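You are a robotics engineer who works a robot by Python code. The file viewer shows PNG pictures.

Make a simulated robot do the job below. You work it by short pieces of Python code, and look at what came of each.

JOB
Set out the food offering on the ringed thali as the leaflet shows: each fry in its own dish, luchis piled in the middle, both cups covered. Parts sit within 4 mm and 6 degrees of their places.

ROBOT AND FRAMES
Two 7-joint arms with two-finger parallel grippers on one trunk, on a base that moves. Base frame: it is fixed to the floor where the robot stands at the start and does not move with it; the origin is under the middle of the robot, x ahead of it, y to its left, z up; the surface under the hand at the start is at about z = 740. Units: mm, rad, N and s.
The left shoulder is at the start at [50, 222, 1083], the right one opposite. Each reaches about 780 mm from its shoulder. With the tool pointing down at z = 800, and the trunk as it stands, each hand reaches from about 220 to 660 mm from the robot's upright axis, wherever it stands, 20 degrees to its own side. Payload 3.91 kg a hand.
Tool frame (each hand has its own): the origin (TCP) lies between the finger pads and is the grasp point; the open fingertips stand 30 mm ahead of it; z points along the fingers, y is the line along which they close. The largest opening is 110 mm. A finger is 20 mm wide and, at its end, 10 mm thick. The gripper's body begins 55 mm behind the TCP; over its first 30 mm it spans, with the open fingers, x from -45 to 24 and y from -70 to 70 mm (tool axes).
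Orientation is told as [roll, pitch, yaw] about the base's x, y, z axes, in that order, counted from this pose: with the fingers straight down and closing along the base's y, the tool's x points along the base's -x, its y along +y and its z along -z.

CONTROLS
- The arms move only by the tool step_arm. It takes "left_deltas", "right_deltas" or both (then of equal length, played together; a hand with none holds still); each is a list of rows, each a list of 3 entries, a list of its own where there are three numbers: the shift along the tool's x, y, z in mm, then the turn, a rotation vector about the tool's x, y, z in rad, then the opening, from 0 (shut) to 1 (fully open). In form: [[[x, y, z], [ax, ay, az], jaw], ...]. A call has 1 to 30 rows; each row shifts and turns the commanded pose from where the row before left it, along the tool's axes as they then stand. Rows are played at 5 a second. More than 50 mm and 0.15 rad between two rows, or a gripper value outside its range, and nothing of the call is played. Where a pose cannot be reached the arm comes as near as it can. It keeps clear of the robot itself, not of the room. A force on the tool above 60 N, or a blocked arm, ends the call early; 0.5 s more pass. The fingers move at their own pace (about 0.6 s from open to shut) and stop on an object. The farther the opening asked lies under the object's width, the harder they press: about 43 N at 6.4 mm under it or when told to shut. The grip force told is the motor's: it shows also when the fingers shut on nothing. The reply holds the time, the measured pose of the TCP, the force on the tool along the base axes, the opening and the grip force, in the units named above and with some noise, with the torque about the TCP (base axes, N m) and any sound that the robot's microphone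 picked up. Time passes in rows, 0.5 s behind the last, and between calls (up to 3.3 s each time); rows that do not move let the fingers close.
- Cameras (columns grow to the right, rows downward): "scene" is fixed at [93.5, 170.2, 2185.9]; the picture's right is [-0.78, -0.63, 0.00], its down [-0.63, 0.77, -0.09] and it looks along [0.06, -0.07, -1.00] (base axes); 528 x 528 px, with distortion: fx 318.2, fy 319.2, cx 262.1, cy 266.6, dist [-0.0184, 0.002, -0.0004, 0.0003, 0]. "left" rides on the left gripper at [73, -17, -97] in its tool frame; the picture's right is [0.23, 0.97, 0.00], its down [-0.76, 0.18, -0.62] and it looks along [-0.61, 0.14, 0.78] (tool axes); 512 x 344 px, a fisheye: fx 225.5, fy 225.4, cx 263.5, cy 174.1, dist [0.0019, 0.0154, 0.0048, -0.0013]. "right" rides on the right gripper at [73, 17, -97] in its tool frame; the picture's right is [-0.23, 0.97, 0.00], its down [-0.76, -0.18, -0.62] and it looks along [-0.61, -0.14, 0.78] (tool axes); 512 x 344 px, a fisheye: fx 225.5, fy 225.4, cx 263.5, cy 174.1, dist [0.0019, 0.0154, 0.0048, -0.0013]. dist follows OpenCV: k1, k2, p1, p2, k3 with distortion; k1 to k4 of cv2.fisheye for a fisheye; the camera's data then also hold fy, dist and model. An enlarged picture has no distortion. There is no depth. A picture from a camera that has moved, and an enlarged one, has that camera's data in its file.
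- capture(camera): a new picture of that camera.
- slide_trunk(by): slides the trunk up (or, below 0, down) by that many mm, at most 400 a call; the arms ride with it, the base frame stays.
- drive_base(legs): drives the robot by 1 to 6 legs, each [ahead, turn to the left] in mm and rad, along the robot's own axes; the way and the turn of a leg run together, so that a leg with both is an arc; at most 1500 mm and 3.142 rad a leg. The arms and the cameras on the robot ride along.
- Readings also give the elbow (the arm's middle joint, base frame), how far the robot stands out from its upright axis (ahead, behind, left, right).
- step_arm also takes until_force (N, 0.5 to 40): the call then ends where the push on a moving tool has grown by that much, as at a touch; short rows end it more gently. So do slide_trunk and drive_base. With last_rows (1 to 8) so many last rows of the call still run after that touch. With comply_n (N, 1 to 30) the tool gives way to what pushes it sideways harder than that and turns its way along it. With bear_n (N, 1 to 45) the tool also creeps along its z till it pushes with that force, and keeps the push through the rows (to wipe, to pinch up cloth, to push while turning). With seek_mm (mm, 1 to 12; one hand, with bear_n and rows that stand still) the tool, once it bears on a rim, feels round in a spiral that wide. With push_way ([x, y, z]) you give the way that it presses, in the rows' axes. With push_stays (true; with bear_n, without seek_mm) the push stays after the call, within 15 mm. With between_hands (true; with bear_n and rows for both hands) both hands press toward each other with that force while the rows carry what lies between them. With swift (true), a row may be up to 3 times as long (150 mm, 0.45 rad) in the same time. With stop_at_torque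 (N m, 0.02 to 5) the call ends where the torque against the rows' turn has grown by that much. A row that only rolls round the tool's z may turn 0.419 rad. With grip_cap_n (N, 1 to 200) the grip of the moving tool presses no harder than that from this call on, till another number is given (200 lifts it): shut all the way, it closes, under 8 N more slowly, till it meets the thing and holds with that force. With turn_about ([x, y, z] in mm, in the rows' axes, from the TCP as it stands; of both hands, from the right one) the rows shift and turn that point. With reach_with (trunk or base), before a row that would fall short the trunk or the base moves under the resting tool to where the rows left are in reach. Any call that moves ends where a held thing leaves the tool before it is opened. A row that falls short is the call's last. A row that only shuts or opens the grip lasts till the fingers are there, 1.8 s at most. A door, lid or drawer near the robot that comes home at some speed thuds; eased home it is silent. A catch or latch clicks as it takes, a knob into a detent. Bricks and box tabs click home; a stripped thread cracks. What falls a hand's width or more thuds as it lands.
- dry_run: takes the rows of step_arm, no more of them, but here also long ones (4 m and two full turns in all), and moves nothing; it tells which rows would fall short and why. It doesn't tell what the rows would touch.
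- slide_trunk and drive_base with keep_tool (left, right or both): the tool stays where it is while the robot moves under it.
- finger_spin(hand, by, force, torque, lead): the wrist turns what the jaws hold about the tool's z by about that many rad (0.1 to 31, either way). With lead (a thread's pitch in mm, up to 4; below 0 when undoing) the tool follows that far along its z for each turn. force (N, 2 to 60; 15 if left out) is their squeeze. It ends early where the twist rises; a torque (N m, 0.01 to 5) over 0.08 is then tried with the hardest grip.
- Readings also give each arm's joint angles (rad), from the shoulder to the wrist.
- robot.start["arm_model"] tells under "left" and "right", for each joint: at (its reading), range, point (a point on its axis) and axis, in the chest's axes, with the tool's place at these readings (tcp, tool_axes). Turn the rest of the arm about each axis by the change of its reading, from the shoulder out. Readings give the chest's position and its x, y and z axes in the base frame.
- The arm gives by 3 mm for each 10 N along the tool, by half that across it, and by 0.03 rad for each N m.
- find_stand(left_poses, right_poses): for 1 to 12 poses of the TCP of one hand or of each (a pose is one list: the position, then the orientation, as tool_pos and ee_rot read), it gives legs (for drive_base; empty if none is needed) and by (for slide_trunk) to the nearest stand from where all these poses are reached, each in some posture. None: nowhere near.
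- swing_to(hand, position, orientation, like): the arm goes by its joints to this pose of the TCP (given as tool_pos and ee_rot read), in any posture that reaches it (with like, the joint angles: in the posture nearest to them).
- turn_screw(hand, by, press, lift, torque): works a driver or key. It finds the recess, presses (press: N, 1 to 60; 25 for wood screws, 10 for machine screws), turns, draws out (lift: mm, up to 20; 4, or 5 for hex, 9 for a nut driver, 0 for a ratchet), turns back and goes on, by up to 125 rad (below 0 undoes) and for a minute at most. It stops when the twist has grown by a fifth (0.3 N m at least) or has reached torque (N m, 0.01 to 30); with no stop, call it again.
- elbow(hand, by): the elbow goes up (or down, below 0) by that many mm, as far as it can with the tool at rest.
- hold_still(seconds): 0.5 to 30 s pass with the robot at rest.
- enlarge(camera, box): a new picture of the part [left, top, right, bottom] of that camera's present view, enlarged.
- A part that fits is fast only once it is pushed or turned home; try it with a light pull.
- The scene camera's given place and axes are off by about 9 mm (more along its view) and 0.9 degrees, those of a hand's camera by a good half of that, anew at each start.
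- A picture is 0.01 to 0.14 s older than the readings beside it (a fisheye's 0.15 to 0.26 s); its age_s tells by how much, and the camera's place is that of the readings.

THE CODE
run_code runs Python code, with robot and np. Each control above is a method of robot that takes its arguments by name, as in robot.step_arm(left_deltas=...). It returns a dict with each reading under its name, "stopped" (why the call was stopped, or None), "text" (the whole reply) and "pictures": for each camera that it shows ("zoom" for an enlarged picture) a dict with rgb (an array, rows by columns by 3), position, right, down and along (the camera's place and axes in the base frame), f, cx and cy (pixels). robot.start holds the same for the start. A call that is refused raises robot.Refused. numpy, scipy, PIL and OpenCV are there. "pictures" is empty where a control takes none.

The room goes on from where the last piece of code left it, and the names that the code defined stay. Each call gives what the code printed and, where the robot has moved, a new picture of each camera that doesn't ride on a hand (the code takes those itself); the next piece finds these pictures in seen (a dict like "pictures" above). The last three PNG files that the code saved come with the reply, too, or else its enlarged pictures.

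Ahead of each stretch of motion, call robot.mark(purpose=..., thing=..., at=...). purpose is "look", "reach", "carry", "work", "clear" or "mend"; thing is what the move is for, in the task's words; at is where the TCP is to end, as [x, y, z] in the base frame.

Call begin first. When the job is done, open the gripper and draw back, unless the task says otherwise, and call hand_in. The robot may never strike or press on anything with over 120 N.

Request:
begin()

```text
The code runs in /workdir/runs/start0.
t: 0.0
left_tool_pos: [383.6, 265.0, 1032.5]
left_ee_rot: [0.001, 0.0, 0.0]
left_force: [0.2, 0.4, 0.2]
left_moment: [0.04, 0.0, 0.01]
left_width: 110.2
left_finger_force: 0.1
left_joint angles: [1.646, 1.035, -1.175, 1.943, -1.354, 1.981, -2.18]
left_elbow: [216.0, 469.3, 1100.8]
right_tool_pos: [399.3, -47.1, 1002.5]
right_ee_rot: [0.001, -0.001, 0.0]
right_force: [-0.3, -0.3, 0.2]
right_moment: [0.02, 0.0, -0.03]
right_width: 109.9
right_finger_force: 0.1
right_joint angles: [1.51, 0.335, -1.131, 1.747, -1.555, 1.995, -1.738]
right_elbow: [337.3, -301.8, 1076.3]
trunk travel left (down, up): [-325.0, 157.0]
robot x, y, heading: [0.7, 1.9, -0.001]
stands out: [446.0, 293.0, 538.0, 367.0]
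chest position: [-0.3, -0.6, 1082.7]
chest axes: [[1.0, 0.0, 0.0], [0.0, 1.0, 0.0], [0.0, 0.0, 1.0]]
at 0 s; pictures: scene
```

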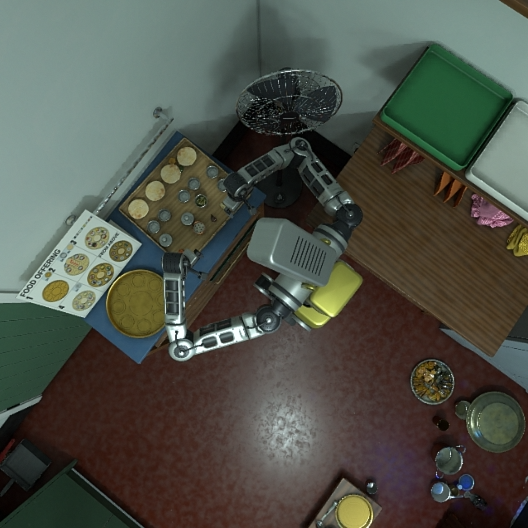

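```python
from PIL import Image
import cv2
def save(p,name,scale=1):
    im=Image.fromarray(p['rgb'].astype(np.uint8))
    if scale!=1: im=im.resize((int(im.width*scale),int(im.height*scale)),Image.LANCZOS)
    im.save(name)
print(robot.start.keys())
z1=robot.enlarge(camera='scene',box=[10,200,150,340])['pictures']['zoom']
z2=robot.enlarge(camera='scene',box=[110,130,250,270])['pictures']['zoom']
z3=robot.enlarge(camera='scene',box=[90,255,190,355])['pictures']['zoom']
print({k:v for k,v in z1.items() if k!='rgb'}, z1['rgb'].shape)
print({k:v for k,v in robot.start['pictures']['scene'].items() if k!='rgb'})
```

```text
dict_keys(['stopped', 'text', 't', 'left_tool_pos', 'left_ee_rot', 'left_force', 'left_moment', 'left_width', 'left_finger_force', 'left_joint angles', 'left_elbow', 'right_tool_pos', 'right_ee_rot', 'right_force', 'right_moment', 'right_width', 'right_finger_force', 'right_joint angles', 'right_elbow', 'trunk travel left (down, up)', 'robot x, y, heading', 'stands out', 'chest position', 'chest axes', 'pictures', 'arm_model'])
{'position': array([  93.5,  170.2, 2185.9]), 'right': array([-0.7768, -0.6298,  0.    ]), 'down': array([-0.6273,  0.7738, -0.0879]), 'along': array([ 0.0553, -0.0683, -0.9961]), 'f': 1174.6, 'cx': 942.7, 'cy': 250.9, 'age_s': 0.03} (528, 528, 3)
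{'position': array([  93.5,  170.2, 2185.9]), 'right': array([-0.7768, -0.6298,  0.    ]), 'down': array([-0.6273,  0.7738, -0.0879]), 'along': array([ 0.0553, -0.0683, -0.9961]), 'f': 318.2, 'cx': 262.1, 'cy': 266.6, 'fy': 319.2, 'dist': array([-0.0184,  0.002 , -0.0004,  0.0003,  0.    ]), 'model': 'radial', 'age_s': 0.03}
at 0 s; pictures: 002_zoom.png, 003_zoom.png, 004_zoom.png
```

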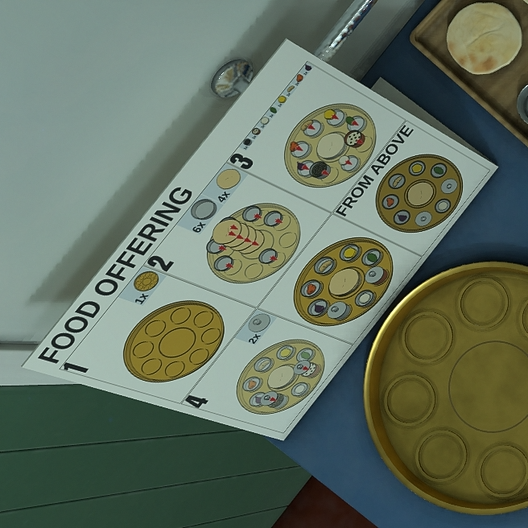

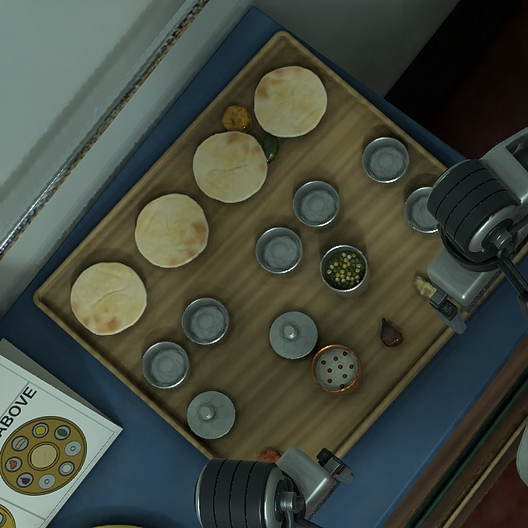

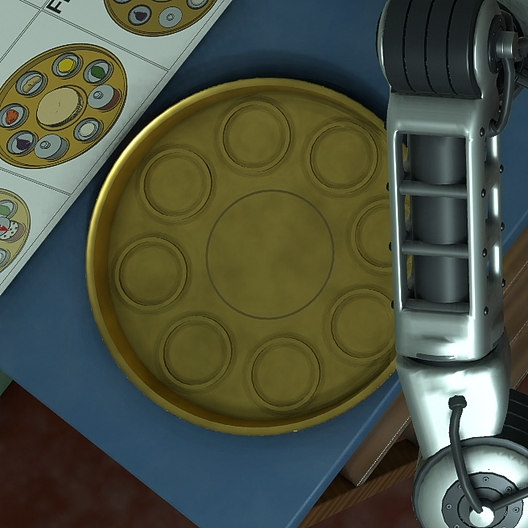

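```python
def zoom(box,cam='scene'):
    return robot.enlarge(camera=cam,box=box)['pictures']['zoom']
def rot(p,name,ang,scale=2):
    im=Image.fromarray(p['rgb'].astype(np.uint8))
    im=im.resize((int(im.width*scale),int(im.height*scale)),Image.LANCZOS).rotate(ang,Image.BICUBIC)
    im.save(name)
a=zoom([70,208,142,280]); rot(a,'a.png',-51)
b=zoom([50,235,122,307]); rot(b,'b.png',-51)
c=zoom([25,255,100,330]); rot(c,'c.png',-51)
```

```text
at 0 s; pictures: a.png, b.png, c.png
```

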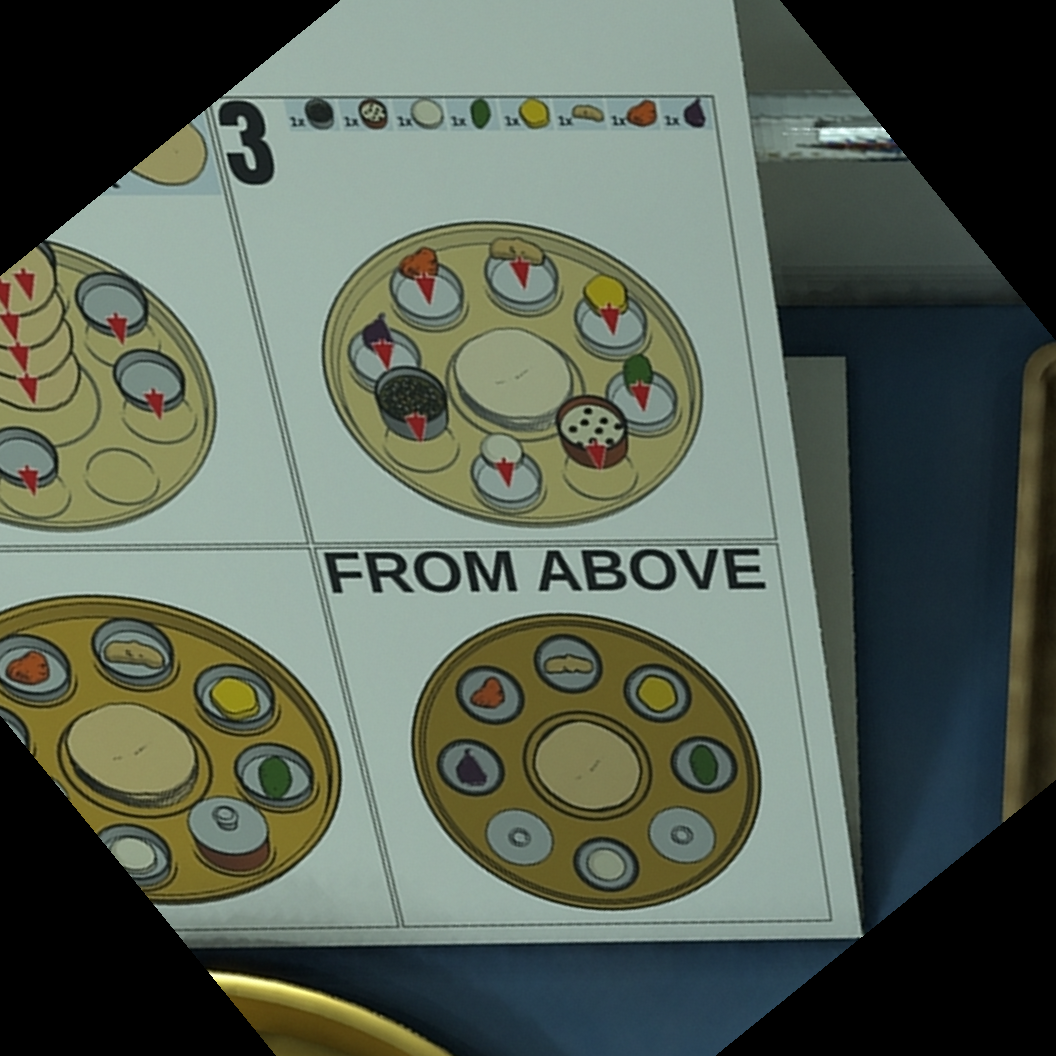

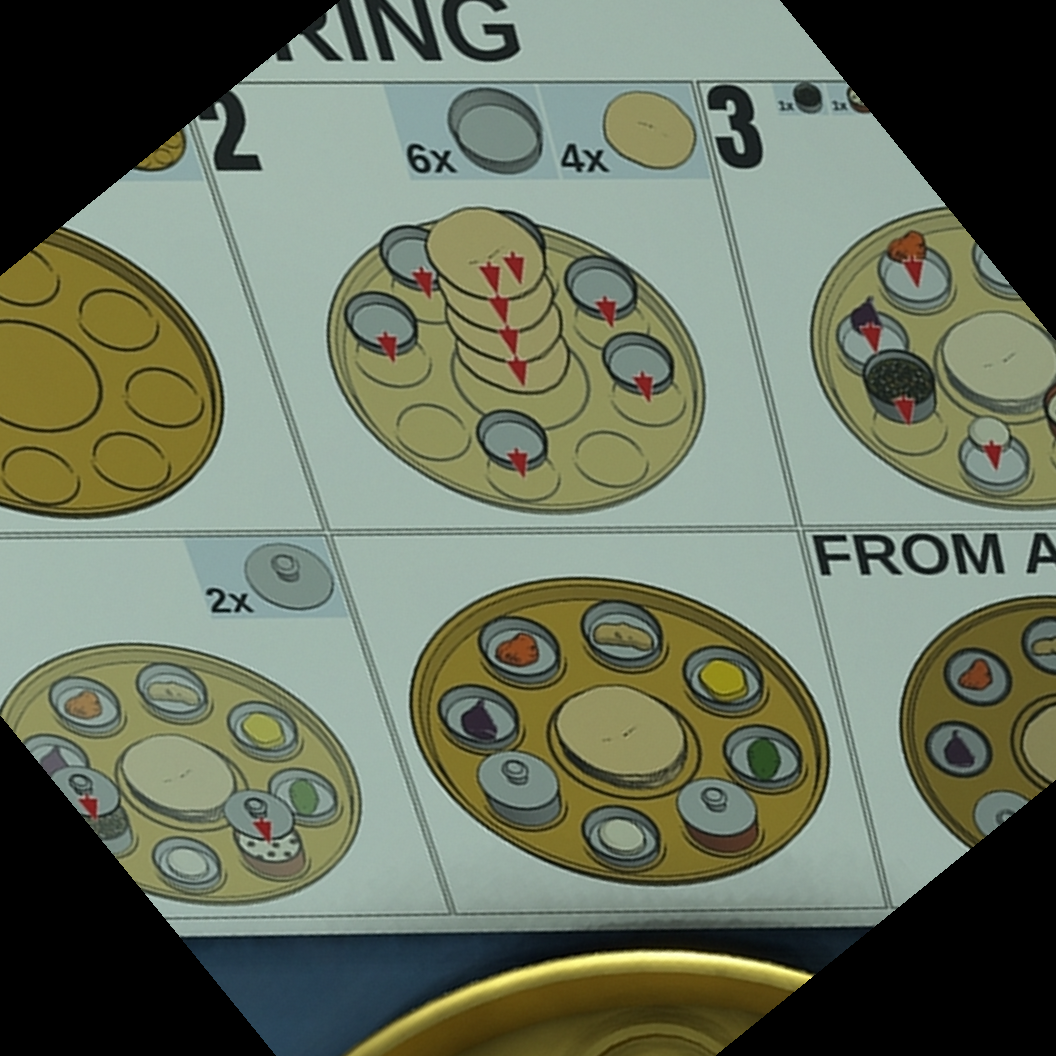

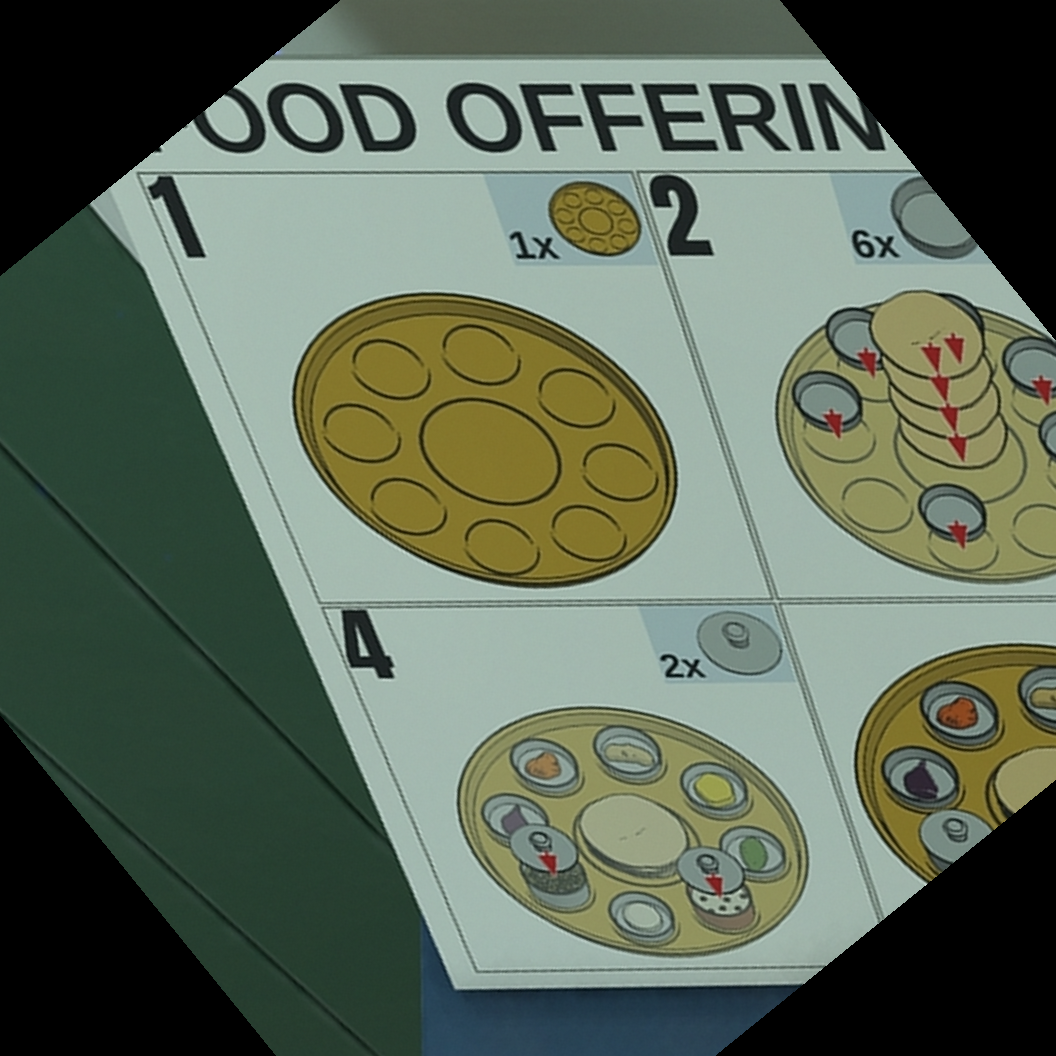

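```python
L0=robot.capture(camera='left')['pictures']['left']; R0=robot.capture(camera='right')['pictures']['right']
save(L0,'l.png',2); save(R0,'r.png',2)
print({k:v for k,v in L0.items() if k!='rgb'});print({k:v for k,v in R0.items() if k!='rgb'})
print(robot.start['arm_model'])
```

```text
{'position': array([ 307.3,  248.6, 1129.9]), 'right': array([-2.268e-01,  9.740e-01, -7.000e-04]), 'down': array([0.7622, 0.1778, 0.6226]), 'along': array([ 0.6065,  0.1407, -0.7826]), 'f': 225.5, 'cx': 263.5, 'cy': 174.1, 'fy': 225.4, 'dist': array([ 0.0019,  0.0154,  0.0048, -0.0013]), 'model': 'fisheye', 'age_s': 0.167}
{'position': array([ 326.5,  -31.7, 1100.4]), 'right': array([ 2.264e-01,  9.741e-01, -4.000e-04]), 'down': array([ 0.762 , -0.1768,  0.623 ]), 'along': array([ 0.6067, -0.1414, -0.7823]), 'f': 225.5, 'cx': 263.5, 'cy': 174.1, 'fy': 225.4, 'dist': array([ 0.0019,  0.0154,  0.0048, -0.0013]), 'model': 'fisheye', 'age_s': 0.255}
{'left': {'at': [1.64637, 1.03498, -1.17548, 1.9429, -1.3535, 1.98112, -2.18009], 'range': [[-1.15192, 2.96706], [-0.40143, 2.56563], [-2.56563, 2.56563], [0.03491, 2.51327], [-2.86234, 2.86234], [-2.00713, 2.00713], [-3.00197, 3.00197]], 'point': [[50.0, 157.8, 0.0], [50.0, 222.2, 0.0], [95.4, 299.0, 3.4], [216.7, 468.7, 20.4], [280.1, 412.1, 61.1], [382.9, 264.9, 139.4], [383.0, 264.8, 84.4]], 'axis': [[0.0, -1.0, 0.0], [-0.0755, 0.0, 0.9971], [-0.509, -0.8599, -0.0386], [0.4, -0.1966, -0.8952], [-0.5249, 0.7515, -0.3996], [0.8199, 0.5726, -0.0002], [-0.0003, 0.0008, 1.0]], 'slides': [False, False, False, False, False, False, False], 'tcp': [383.0, 264.7, -50.6], 'tool_axes': [[-1.0, -0.0004, -0.0003], [-0.0004, 1.0, -0.0008], [0.0003, -0.0008, -1.0]]}, 'right': {'at': [1.51006, 0.3351, -1.1308, 1.7469, -1.55456, 1.99404, -1.73922], 'range':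 [[-1.15192, 2.96706], [-0.40143, 2.56563], [-2.56563, 2.56563], [0.03491, 2.51327], [-2.86234, 2.86234], [-2.00713, 2.00713], [-3.00197, 3.00197]], 'point': [[50.0, -157.8, 0.0], [50.0, -222.2, 0.0], [134.2, -251.6, -5.1], [337.0, -303.0, -8.9], [370.8, -223.6, 29.2], [400.7, -47.6, 109.7], [400.7, -47.6, 54.7]], 'axis': [[0.0, -1.0, 0.0], [-0.0608, 0.0, -0.9982], [0.9426, -0.3288, -0.0574], [-0.0848, -0.4022, 0.9116], [0.1527, 0.8988, 0.4108], [-0.9859, 0.1675, 0.0], [0.0, 0.0, -1.0]], 'slides': [False, False, False, False, False, False, False], 'tcp': [400.7, -47.6, -80.3], 'tool_axes': [[-1.0, -0.0001, 0.0], [-0.0001, 1.0, 0.0], [0.0, 0.0, -1.0]]}}
at 0 s; pictures: l.png, r.png
```

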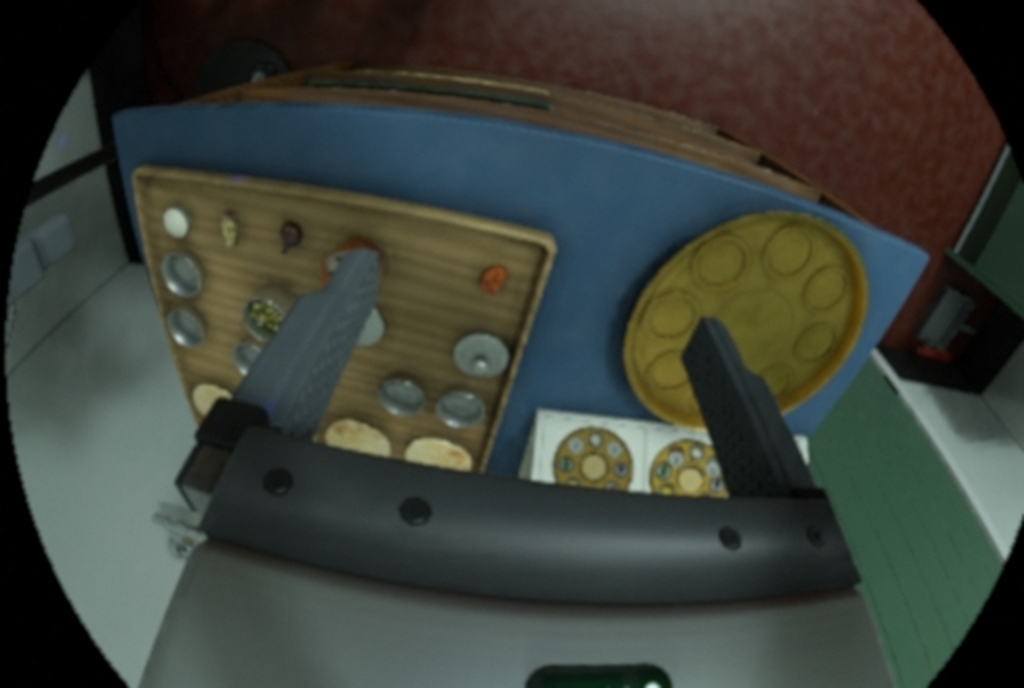

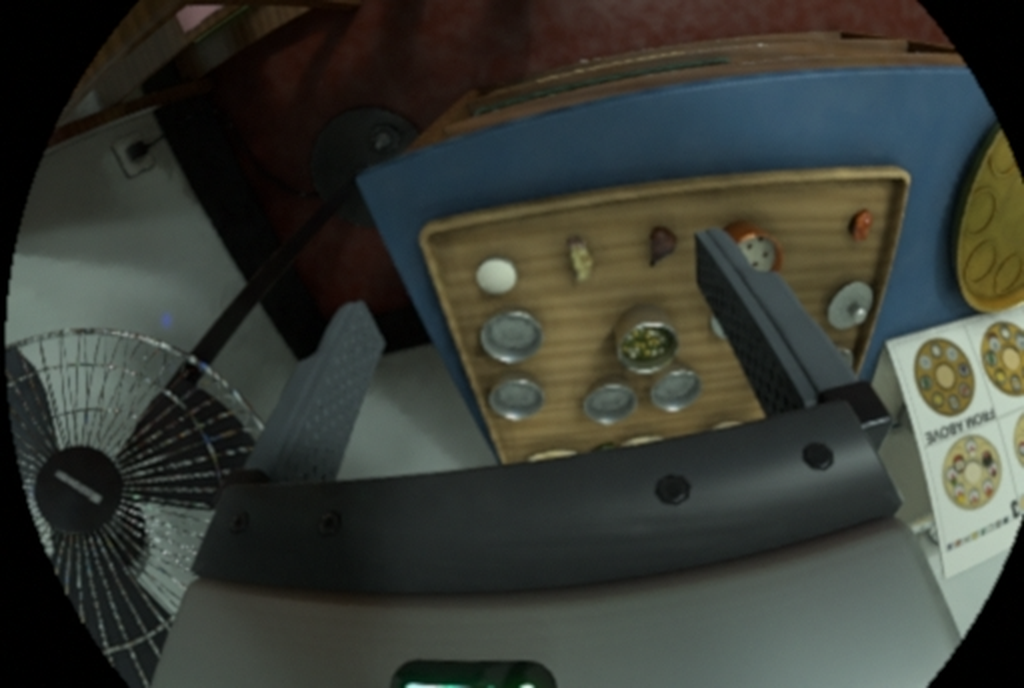

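```python
from scipy.spatial.transform import Rotation as Rot
from scipy.optimize import least_squares
def camR(p):
    R=np.array([p['right'],p['down'],p['along']],float).T
    U,_,Vt=np.linalg.svd(R); return U@Vt
def proj(p,P):
    P=np.atleast_2d(np.asarray(P,float))
    Q=(P-np.asarray(p['position']))@camR(p)
    x=Q[:,0]/Q[:,2]; y=Q[:,1]/Q[:,2]
    m=p.get('model'); fx=p['f']; fy=p.get('fy',fx)
    if m=='fisheye':
        r=np.hypot(Q[:,0],Q[:,1]); th=np.arctan2(r,Q[:,2]); k=p['dist']
        td=th*(1+k[0]*th**2+k[1]*th**4+k[2]*th**6+k[3]*th**8)
        x=td*Q[:,0]/np.maximum(r,1e-9); y=td*Q[:,1]/np.maximum(r,1e-9)
    elif m=='radial':
        k1,k2,p1,p2,k3=p['dist']; r2=x*x+y*y; c=1+k1*r2+k2*r2**2+k3*r2**3
        x,y=x*c+2*p1*x*y+p2*(r2+2*x*x), y*c+p1*(r2+2*y*y)+2*p2*x*y
    return np.c_[fx*x+p['cx'],fy*y+p['cy']]
def ray(p,uv):
    uv=np.atleast_2d(np.asarray(uv,float)); m=p.get('model'); fx=p['f']; fy=p.get('fy',fx)
    x=(uv[:,0]-p['cx'])/fx; y=(uv[:,1]-p['cy'])/fy
    if m=='fisheye':
        td=np.hypot(x,y); th=td.copy(); k=p['dist']
        for _ in range(20): th=td/(1+k[0]*th**2+k[1]*th**4+k[2]*th**6+k[3]*th**8)
        s=np.sin(th)/np.maximum(td,1e-9); d=np.c_[x*s,y*s,np.cos(th)]
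    else:
        if m=='radial':
            K=np.array([[fx,0,p['cx']],[0,fy,p['cy']],[0,0,1]])
            u=cv2.undistortPoints(uv.reshape(-1,1,2),K,np.asarray(p['dist'],float)).reshape(-1,2); x,y=u.T
        d=np.c_[x,y,np.ones_like(x)]
    d=d@camR(p).T
    return d/np.linalg.norm(d,axis=1,keepdims=True)
def onz(p,uv,z):
    d=ray(p,uv); o=np.asarray(p['position'],float)
    return o+d*((z-o[2])/d[:,2])[:,None]
def ortho(p,z,x0,x1,y0,y1,s=2):
    # picture: up = +x, left = +y
    xs=np.arange(x1,x0,-1/s); ys=np.arange(y1,y0,-1/s)
    X,Y=np.meshgrid(xs,ys,indexing='ij')
    uv=proj(p,np.c_[X.ravel(),Y.ravel(),np.full(X.size,z)]).astype(np.float32)
    return cv2.remap(p['rgb'].astype(np.uint8),uv[:,0].reshape(X.shape),uv[:,1].reshape(X.shape),cv2.INTER_CUBIC)
def grid(im,x0,x1,y0,y1,s,step=50):
    im=np.ascontiguousarray(im.copy())
    for x in np.arange(np.ceil(x0/step)*step,x1+1,step):
        r=int(round((x1-x)*s)); cv2.line(im,(0,r),(12,r),(255,255,0),1); cv2.putText(im,str(int(x)),(14,r+4),0,0.4,(255,255,0),1)
        for y in np.arange(np.ceil(y0/step)*step,y1+1,step):
            c=int(round((y1-y)*s)); cv2.drawMarker(im,(c,r),(255,255,0),cv2.MARKER_CROSS,5,1)
    for y in np.arange(np.ceil(y0/step)*step,y1+1,step):
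        c=int(round((y1-y)*s)); cv2.putText(im,str(int(y)),(c-12,12),0,0.4,(255,255,0),1)
    return im
S0=robot.start['pictures']['scene']
zt=zoom([110,130,198,218]); zt2=zoom([160,130,248,218]); zt3=zoom([140,180,228,268])
im=ortho(z2,745,250,750,-150,350,2); Image.fromarray(grid(im,250,750,-150,350,2)).save('a.png')
im=ortho(z3,745,200,700,250,750,2); Image.fromarray(grid(im,200,700,250,750,2)).save('b.png')
im=ortho(S0,740,-400,1000,-700,1000,0.7); Image.fromarray(grid(im,-400,1000,-700,1000,0.7,100)).save('c.png')
```

```text
at 0 s; pictures: a.png, b.png, c.png
```

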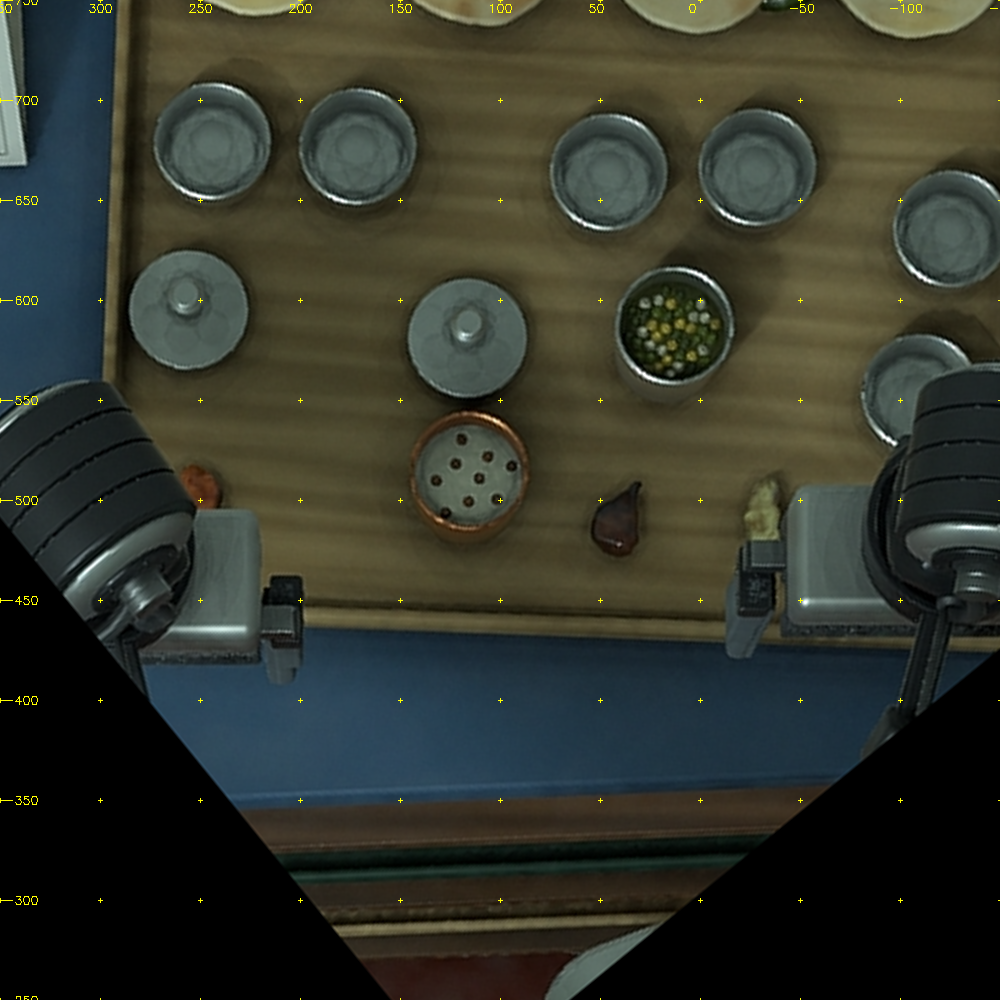

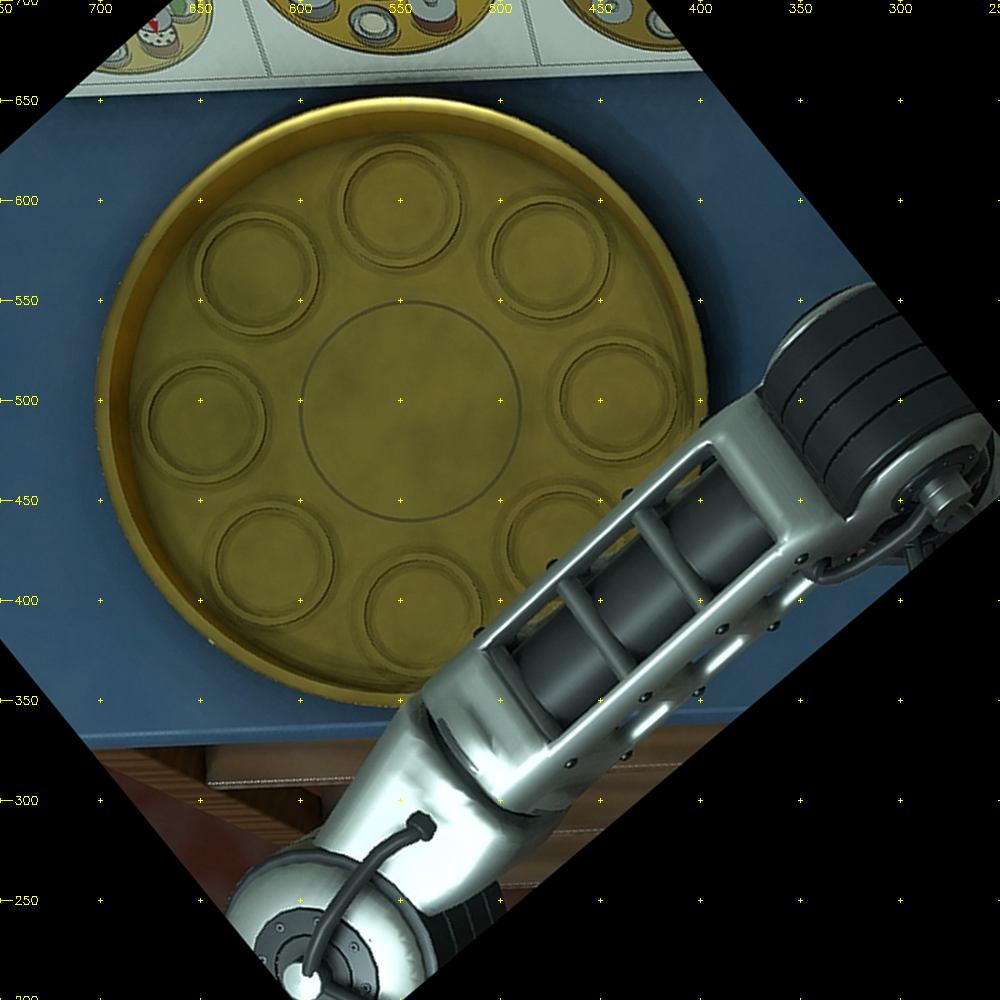

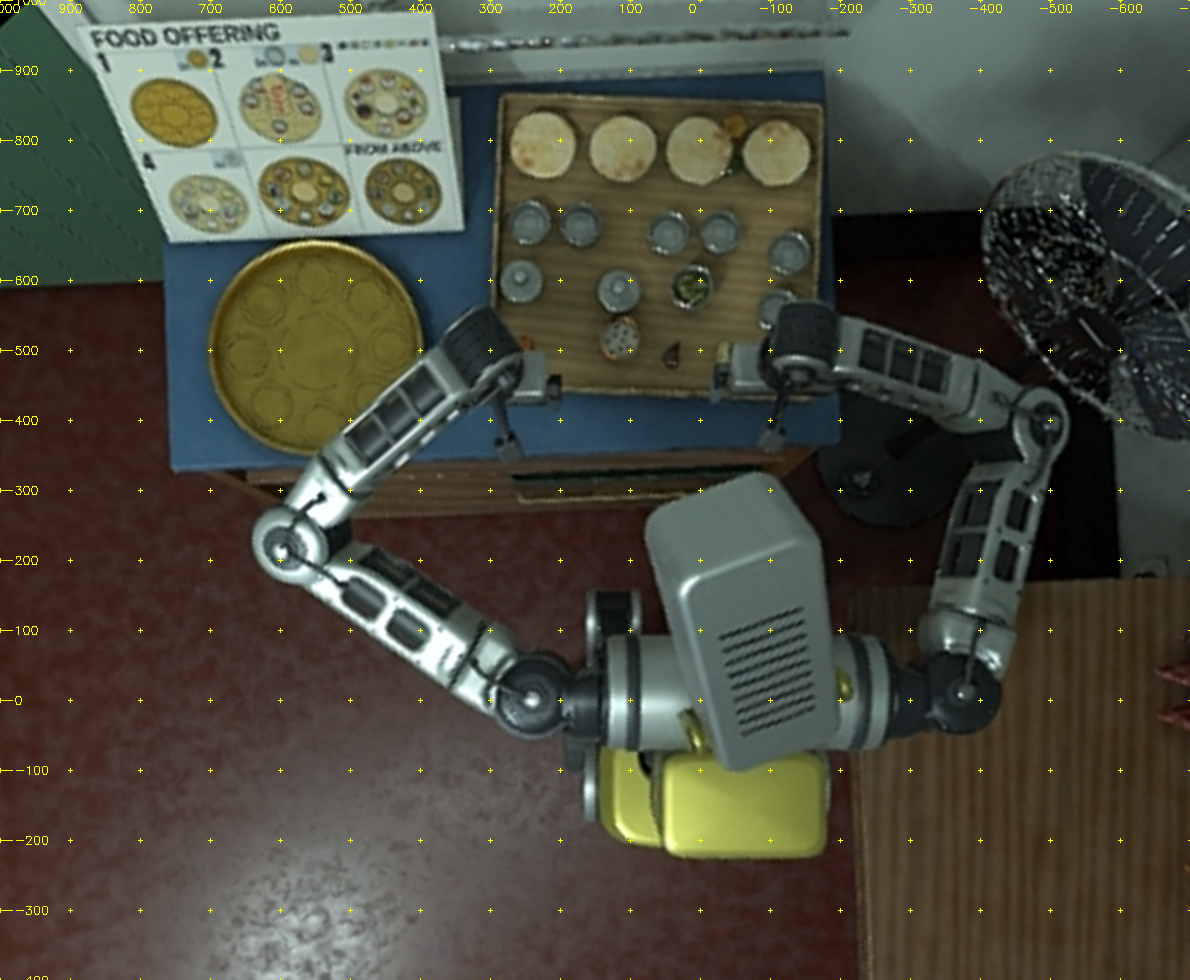

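```python
im=ortho(L0,745,300,900,-200,800,1.2); Image.fromarray(grid(im,300,900,-200,800,1.2)).save('a.png')
im=ortho(R0,745,300,900,-200,800,1.2); Image.fromarray(grid(im,300,900,-200,800,1.2)).save('b.png')
zz=zoom([80,125,270,315]); 
im=ortho(z2,745,400,900,-200,330,2); Image.fromarray(grid(im,400,900,-200,330,2)).save('c.png')
```

```text
at 0 s; pictures: a.png, b.png, c.png
```

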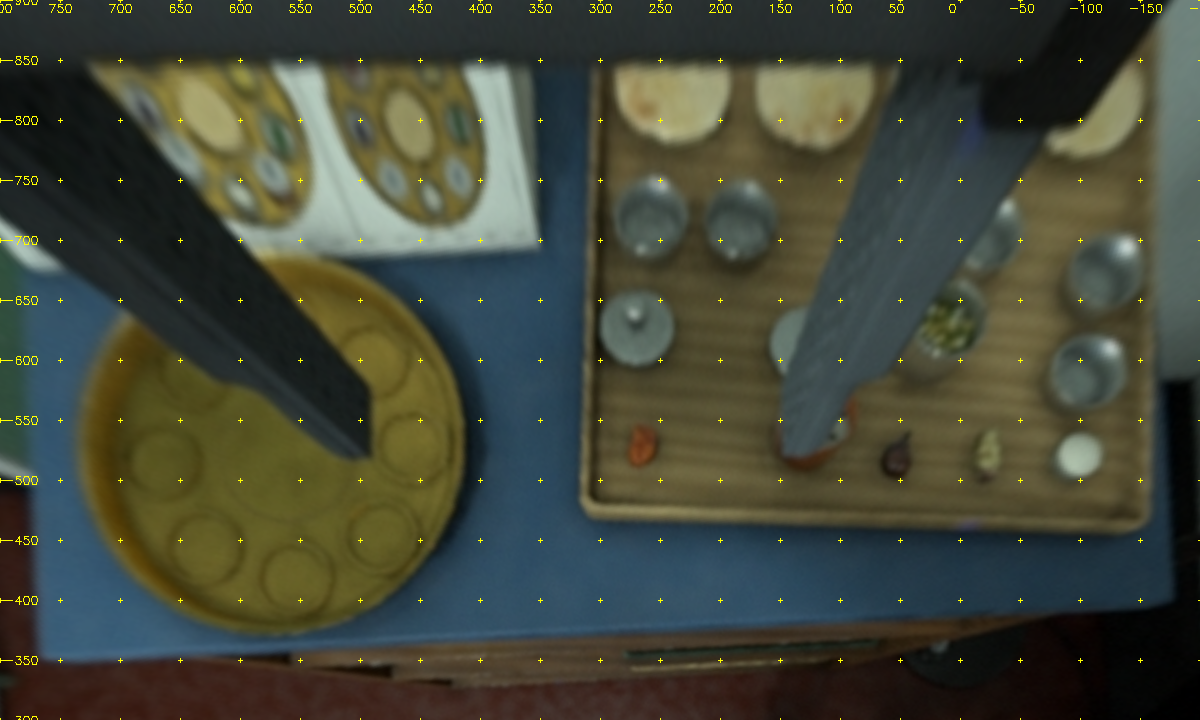

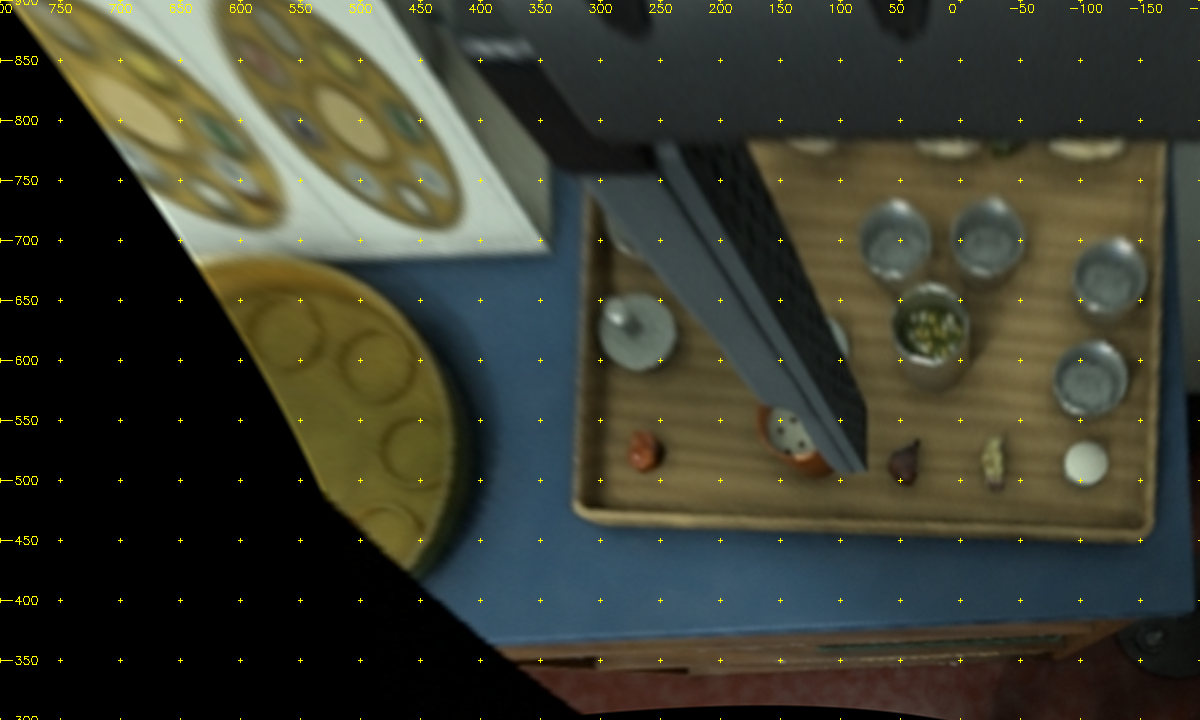

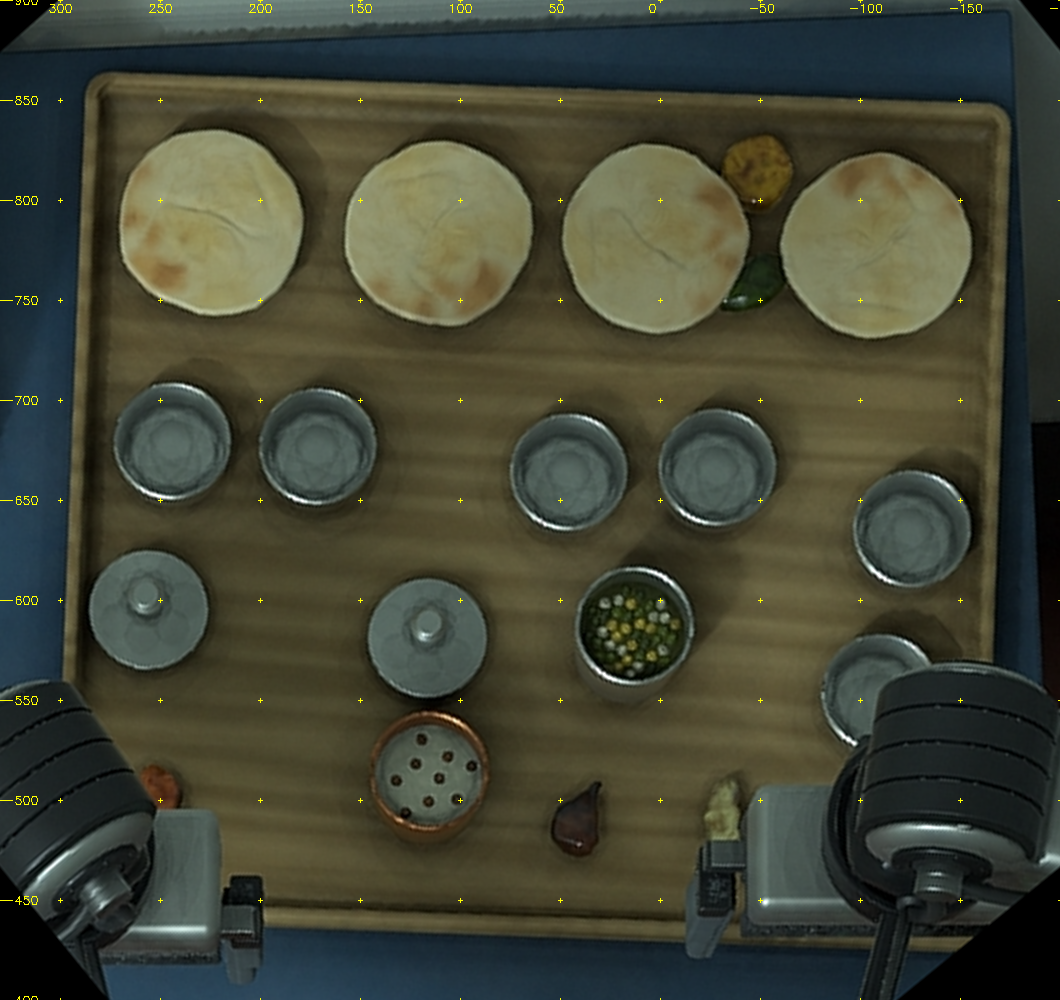

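```python
a=zoom([215,195,375,355]); rot(a,'a.png',-51,2)
b=zoom([225,100,385,260]); rot(b,'b.png',-51,2)
c=zoom([130,225,290,385]); rot(c,'c.png',-51,2)
for i in range(4):
    r=robot.capture(camera='left'); print(r['text'][:300]); print(r['pictures']['left']['position'],r['pictures']['left']['along'])
print(r.keys())
```

```text
taken
[ 307.3  248.6 1129.9] [ 0.6065  0.1407 -0.7826]
taken
[ 307.3  248.6 1129.9] [ 0.6065  0.1407 -0.7826]
taken
[ 307.3  248.6 1129.9] [ 0.6065  0.1407 -0.7826]
taken
[ 307.3  248.6 1129.9] [ 0.6065  0.1407 -0.7826]
dict_keys(['stopped', 'text', 'taken', 'pictures'])
at 0 s; pictures: a.png, b.png, c.png
```

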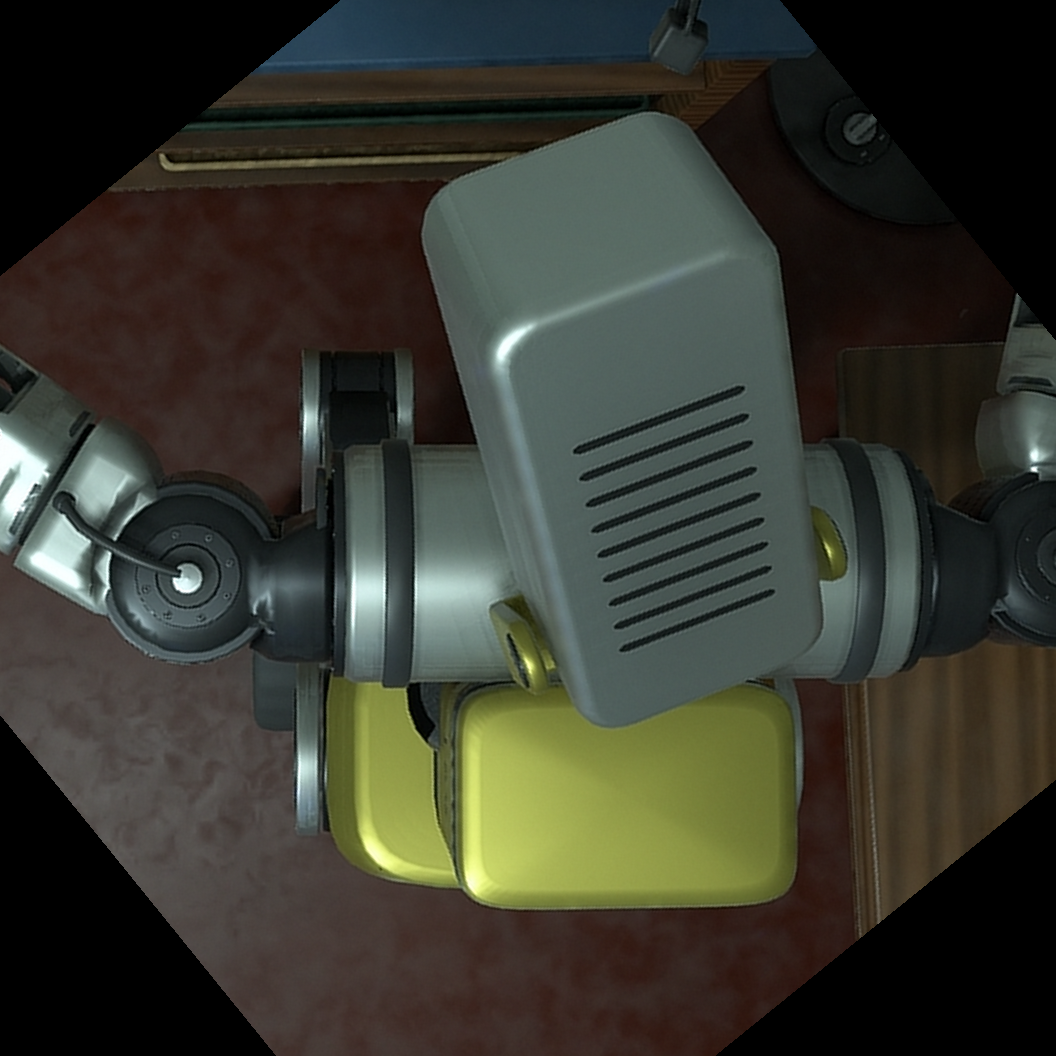

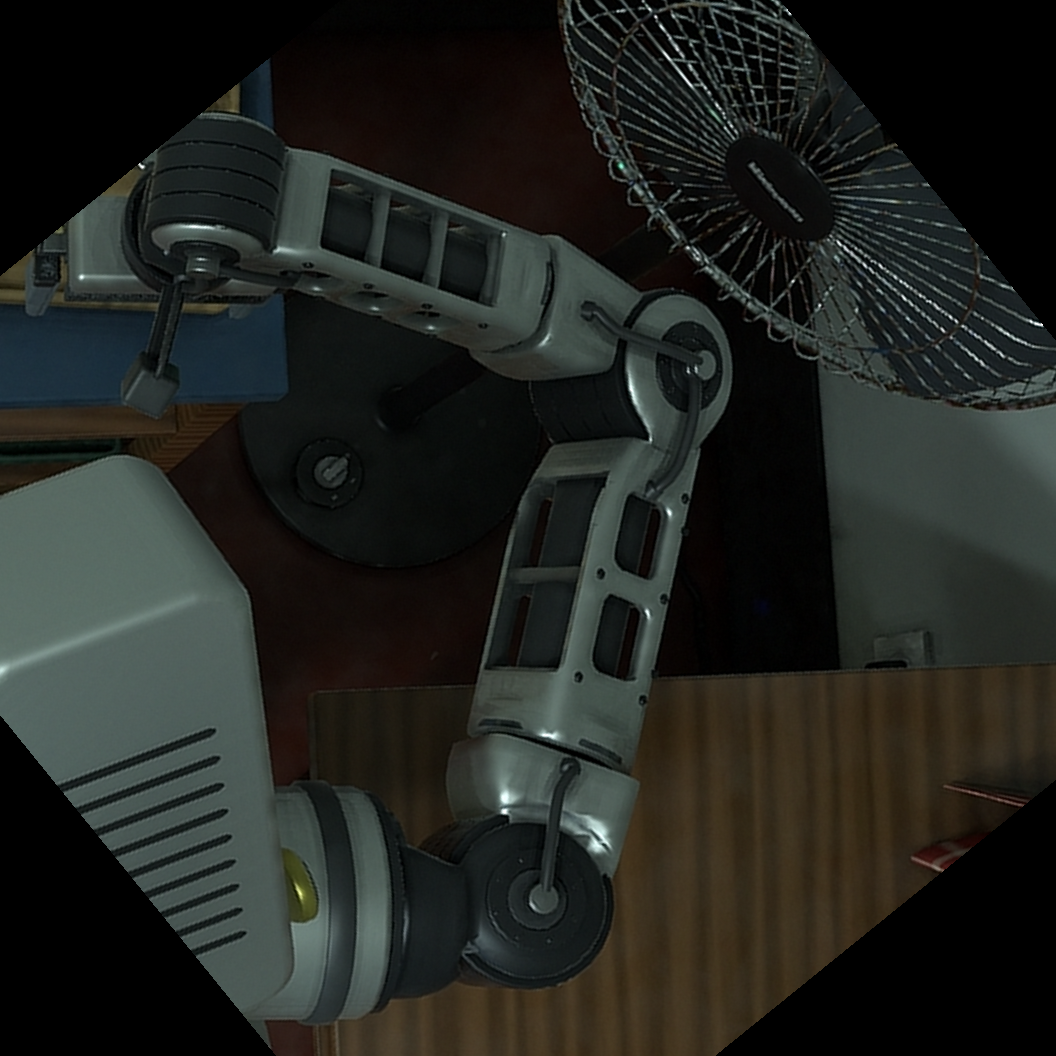

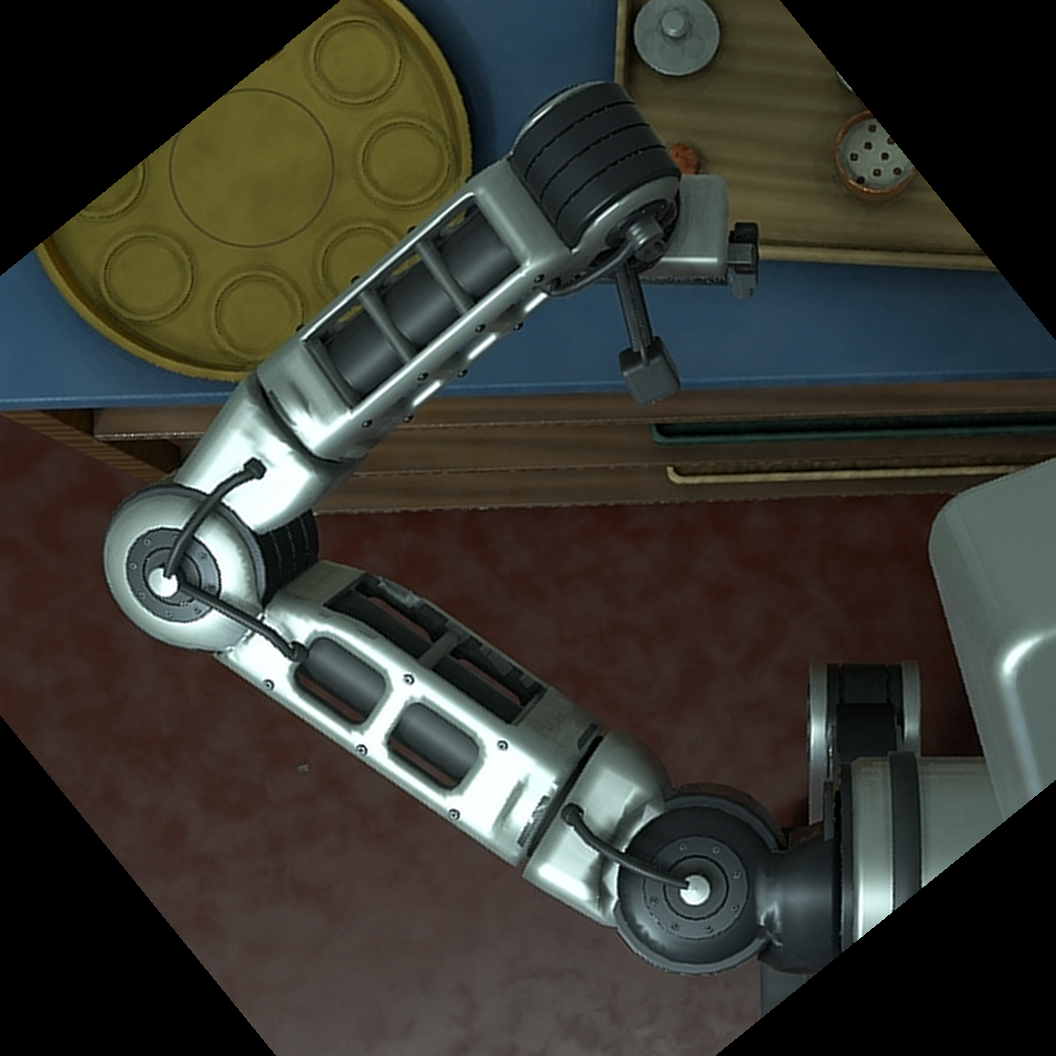

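```python
ra=zoom([225,100,365,240],'right'); rb=zoom([370,70,512,212],'right'); la=zoom([305,95,445,235],'left')
for p in (ra,rb,la): print({k:v for k,v in p.items() if k!='rgb'},p['rgb'].shape)
save(ra,'a.png',2); save(rb,'b.png',2); save(la,'c.png',2)
```

```text
{'position': array([ 326.5,  -31.7, 1100.4]), 'right': array([ 2.264e-01,  9.741e-01, -4.000e-04]), 'down': array([ 0.762 , -0.1768,  0.623 ]), 'along': array([ 0.6067, -0.1414, -0.7823]), 'f': 741.7, 'cx': 135.9, 'cy': 272.0, 'age_s': 0.255} (512, 512, 3)
{'position': array([ 326.5,  -31.7, 1100.4]), 'right': array([ 2.264e-01,  9.741e-01, -4.000e-04]), 'down': array([ 0.762 , -0.1768,  0.623 ]), 'along': array([ 0.6067, -0.1414, -0.7823]), 'f': 210.7, 'cx': 59.8, 'cy': 451.8, 'age_s': 0.255} (512, 512, 3)
{'position': array([ 307.3,  248.6, 1129.9]), 'right': array([-2.268e-01,  9.740e-01, -7.000e-04]), 'down': array([0.7622, 0.1778, 0.6226]), 'along': array([ 0.6065,  0.1407, -0.7826]), 'f': 571.9, 'cx': -106.8, 'cy': 289.2, 'age_s': 0.167} (512, 512, 3)
at 0 s; pictures: a.png, b.png, c.png
```

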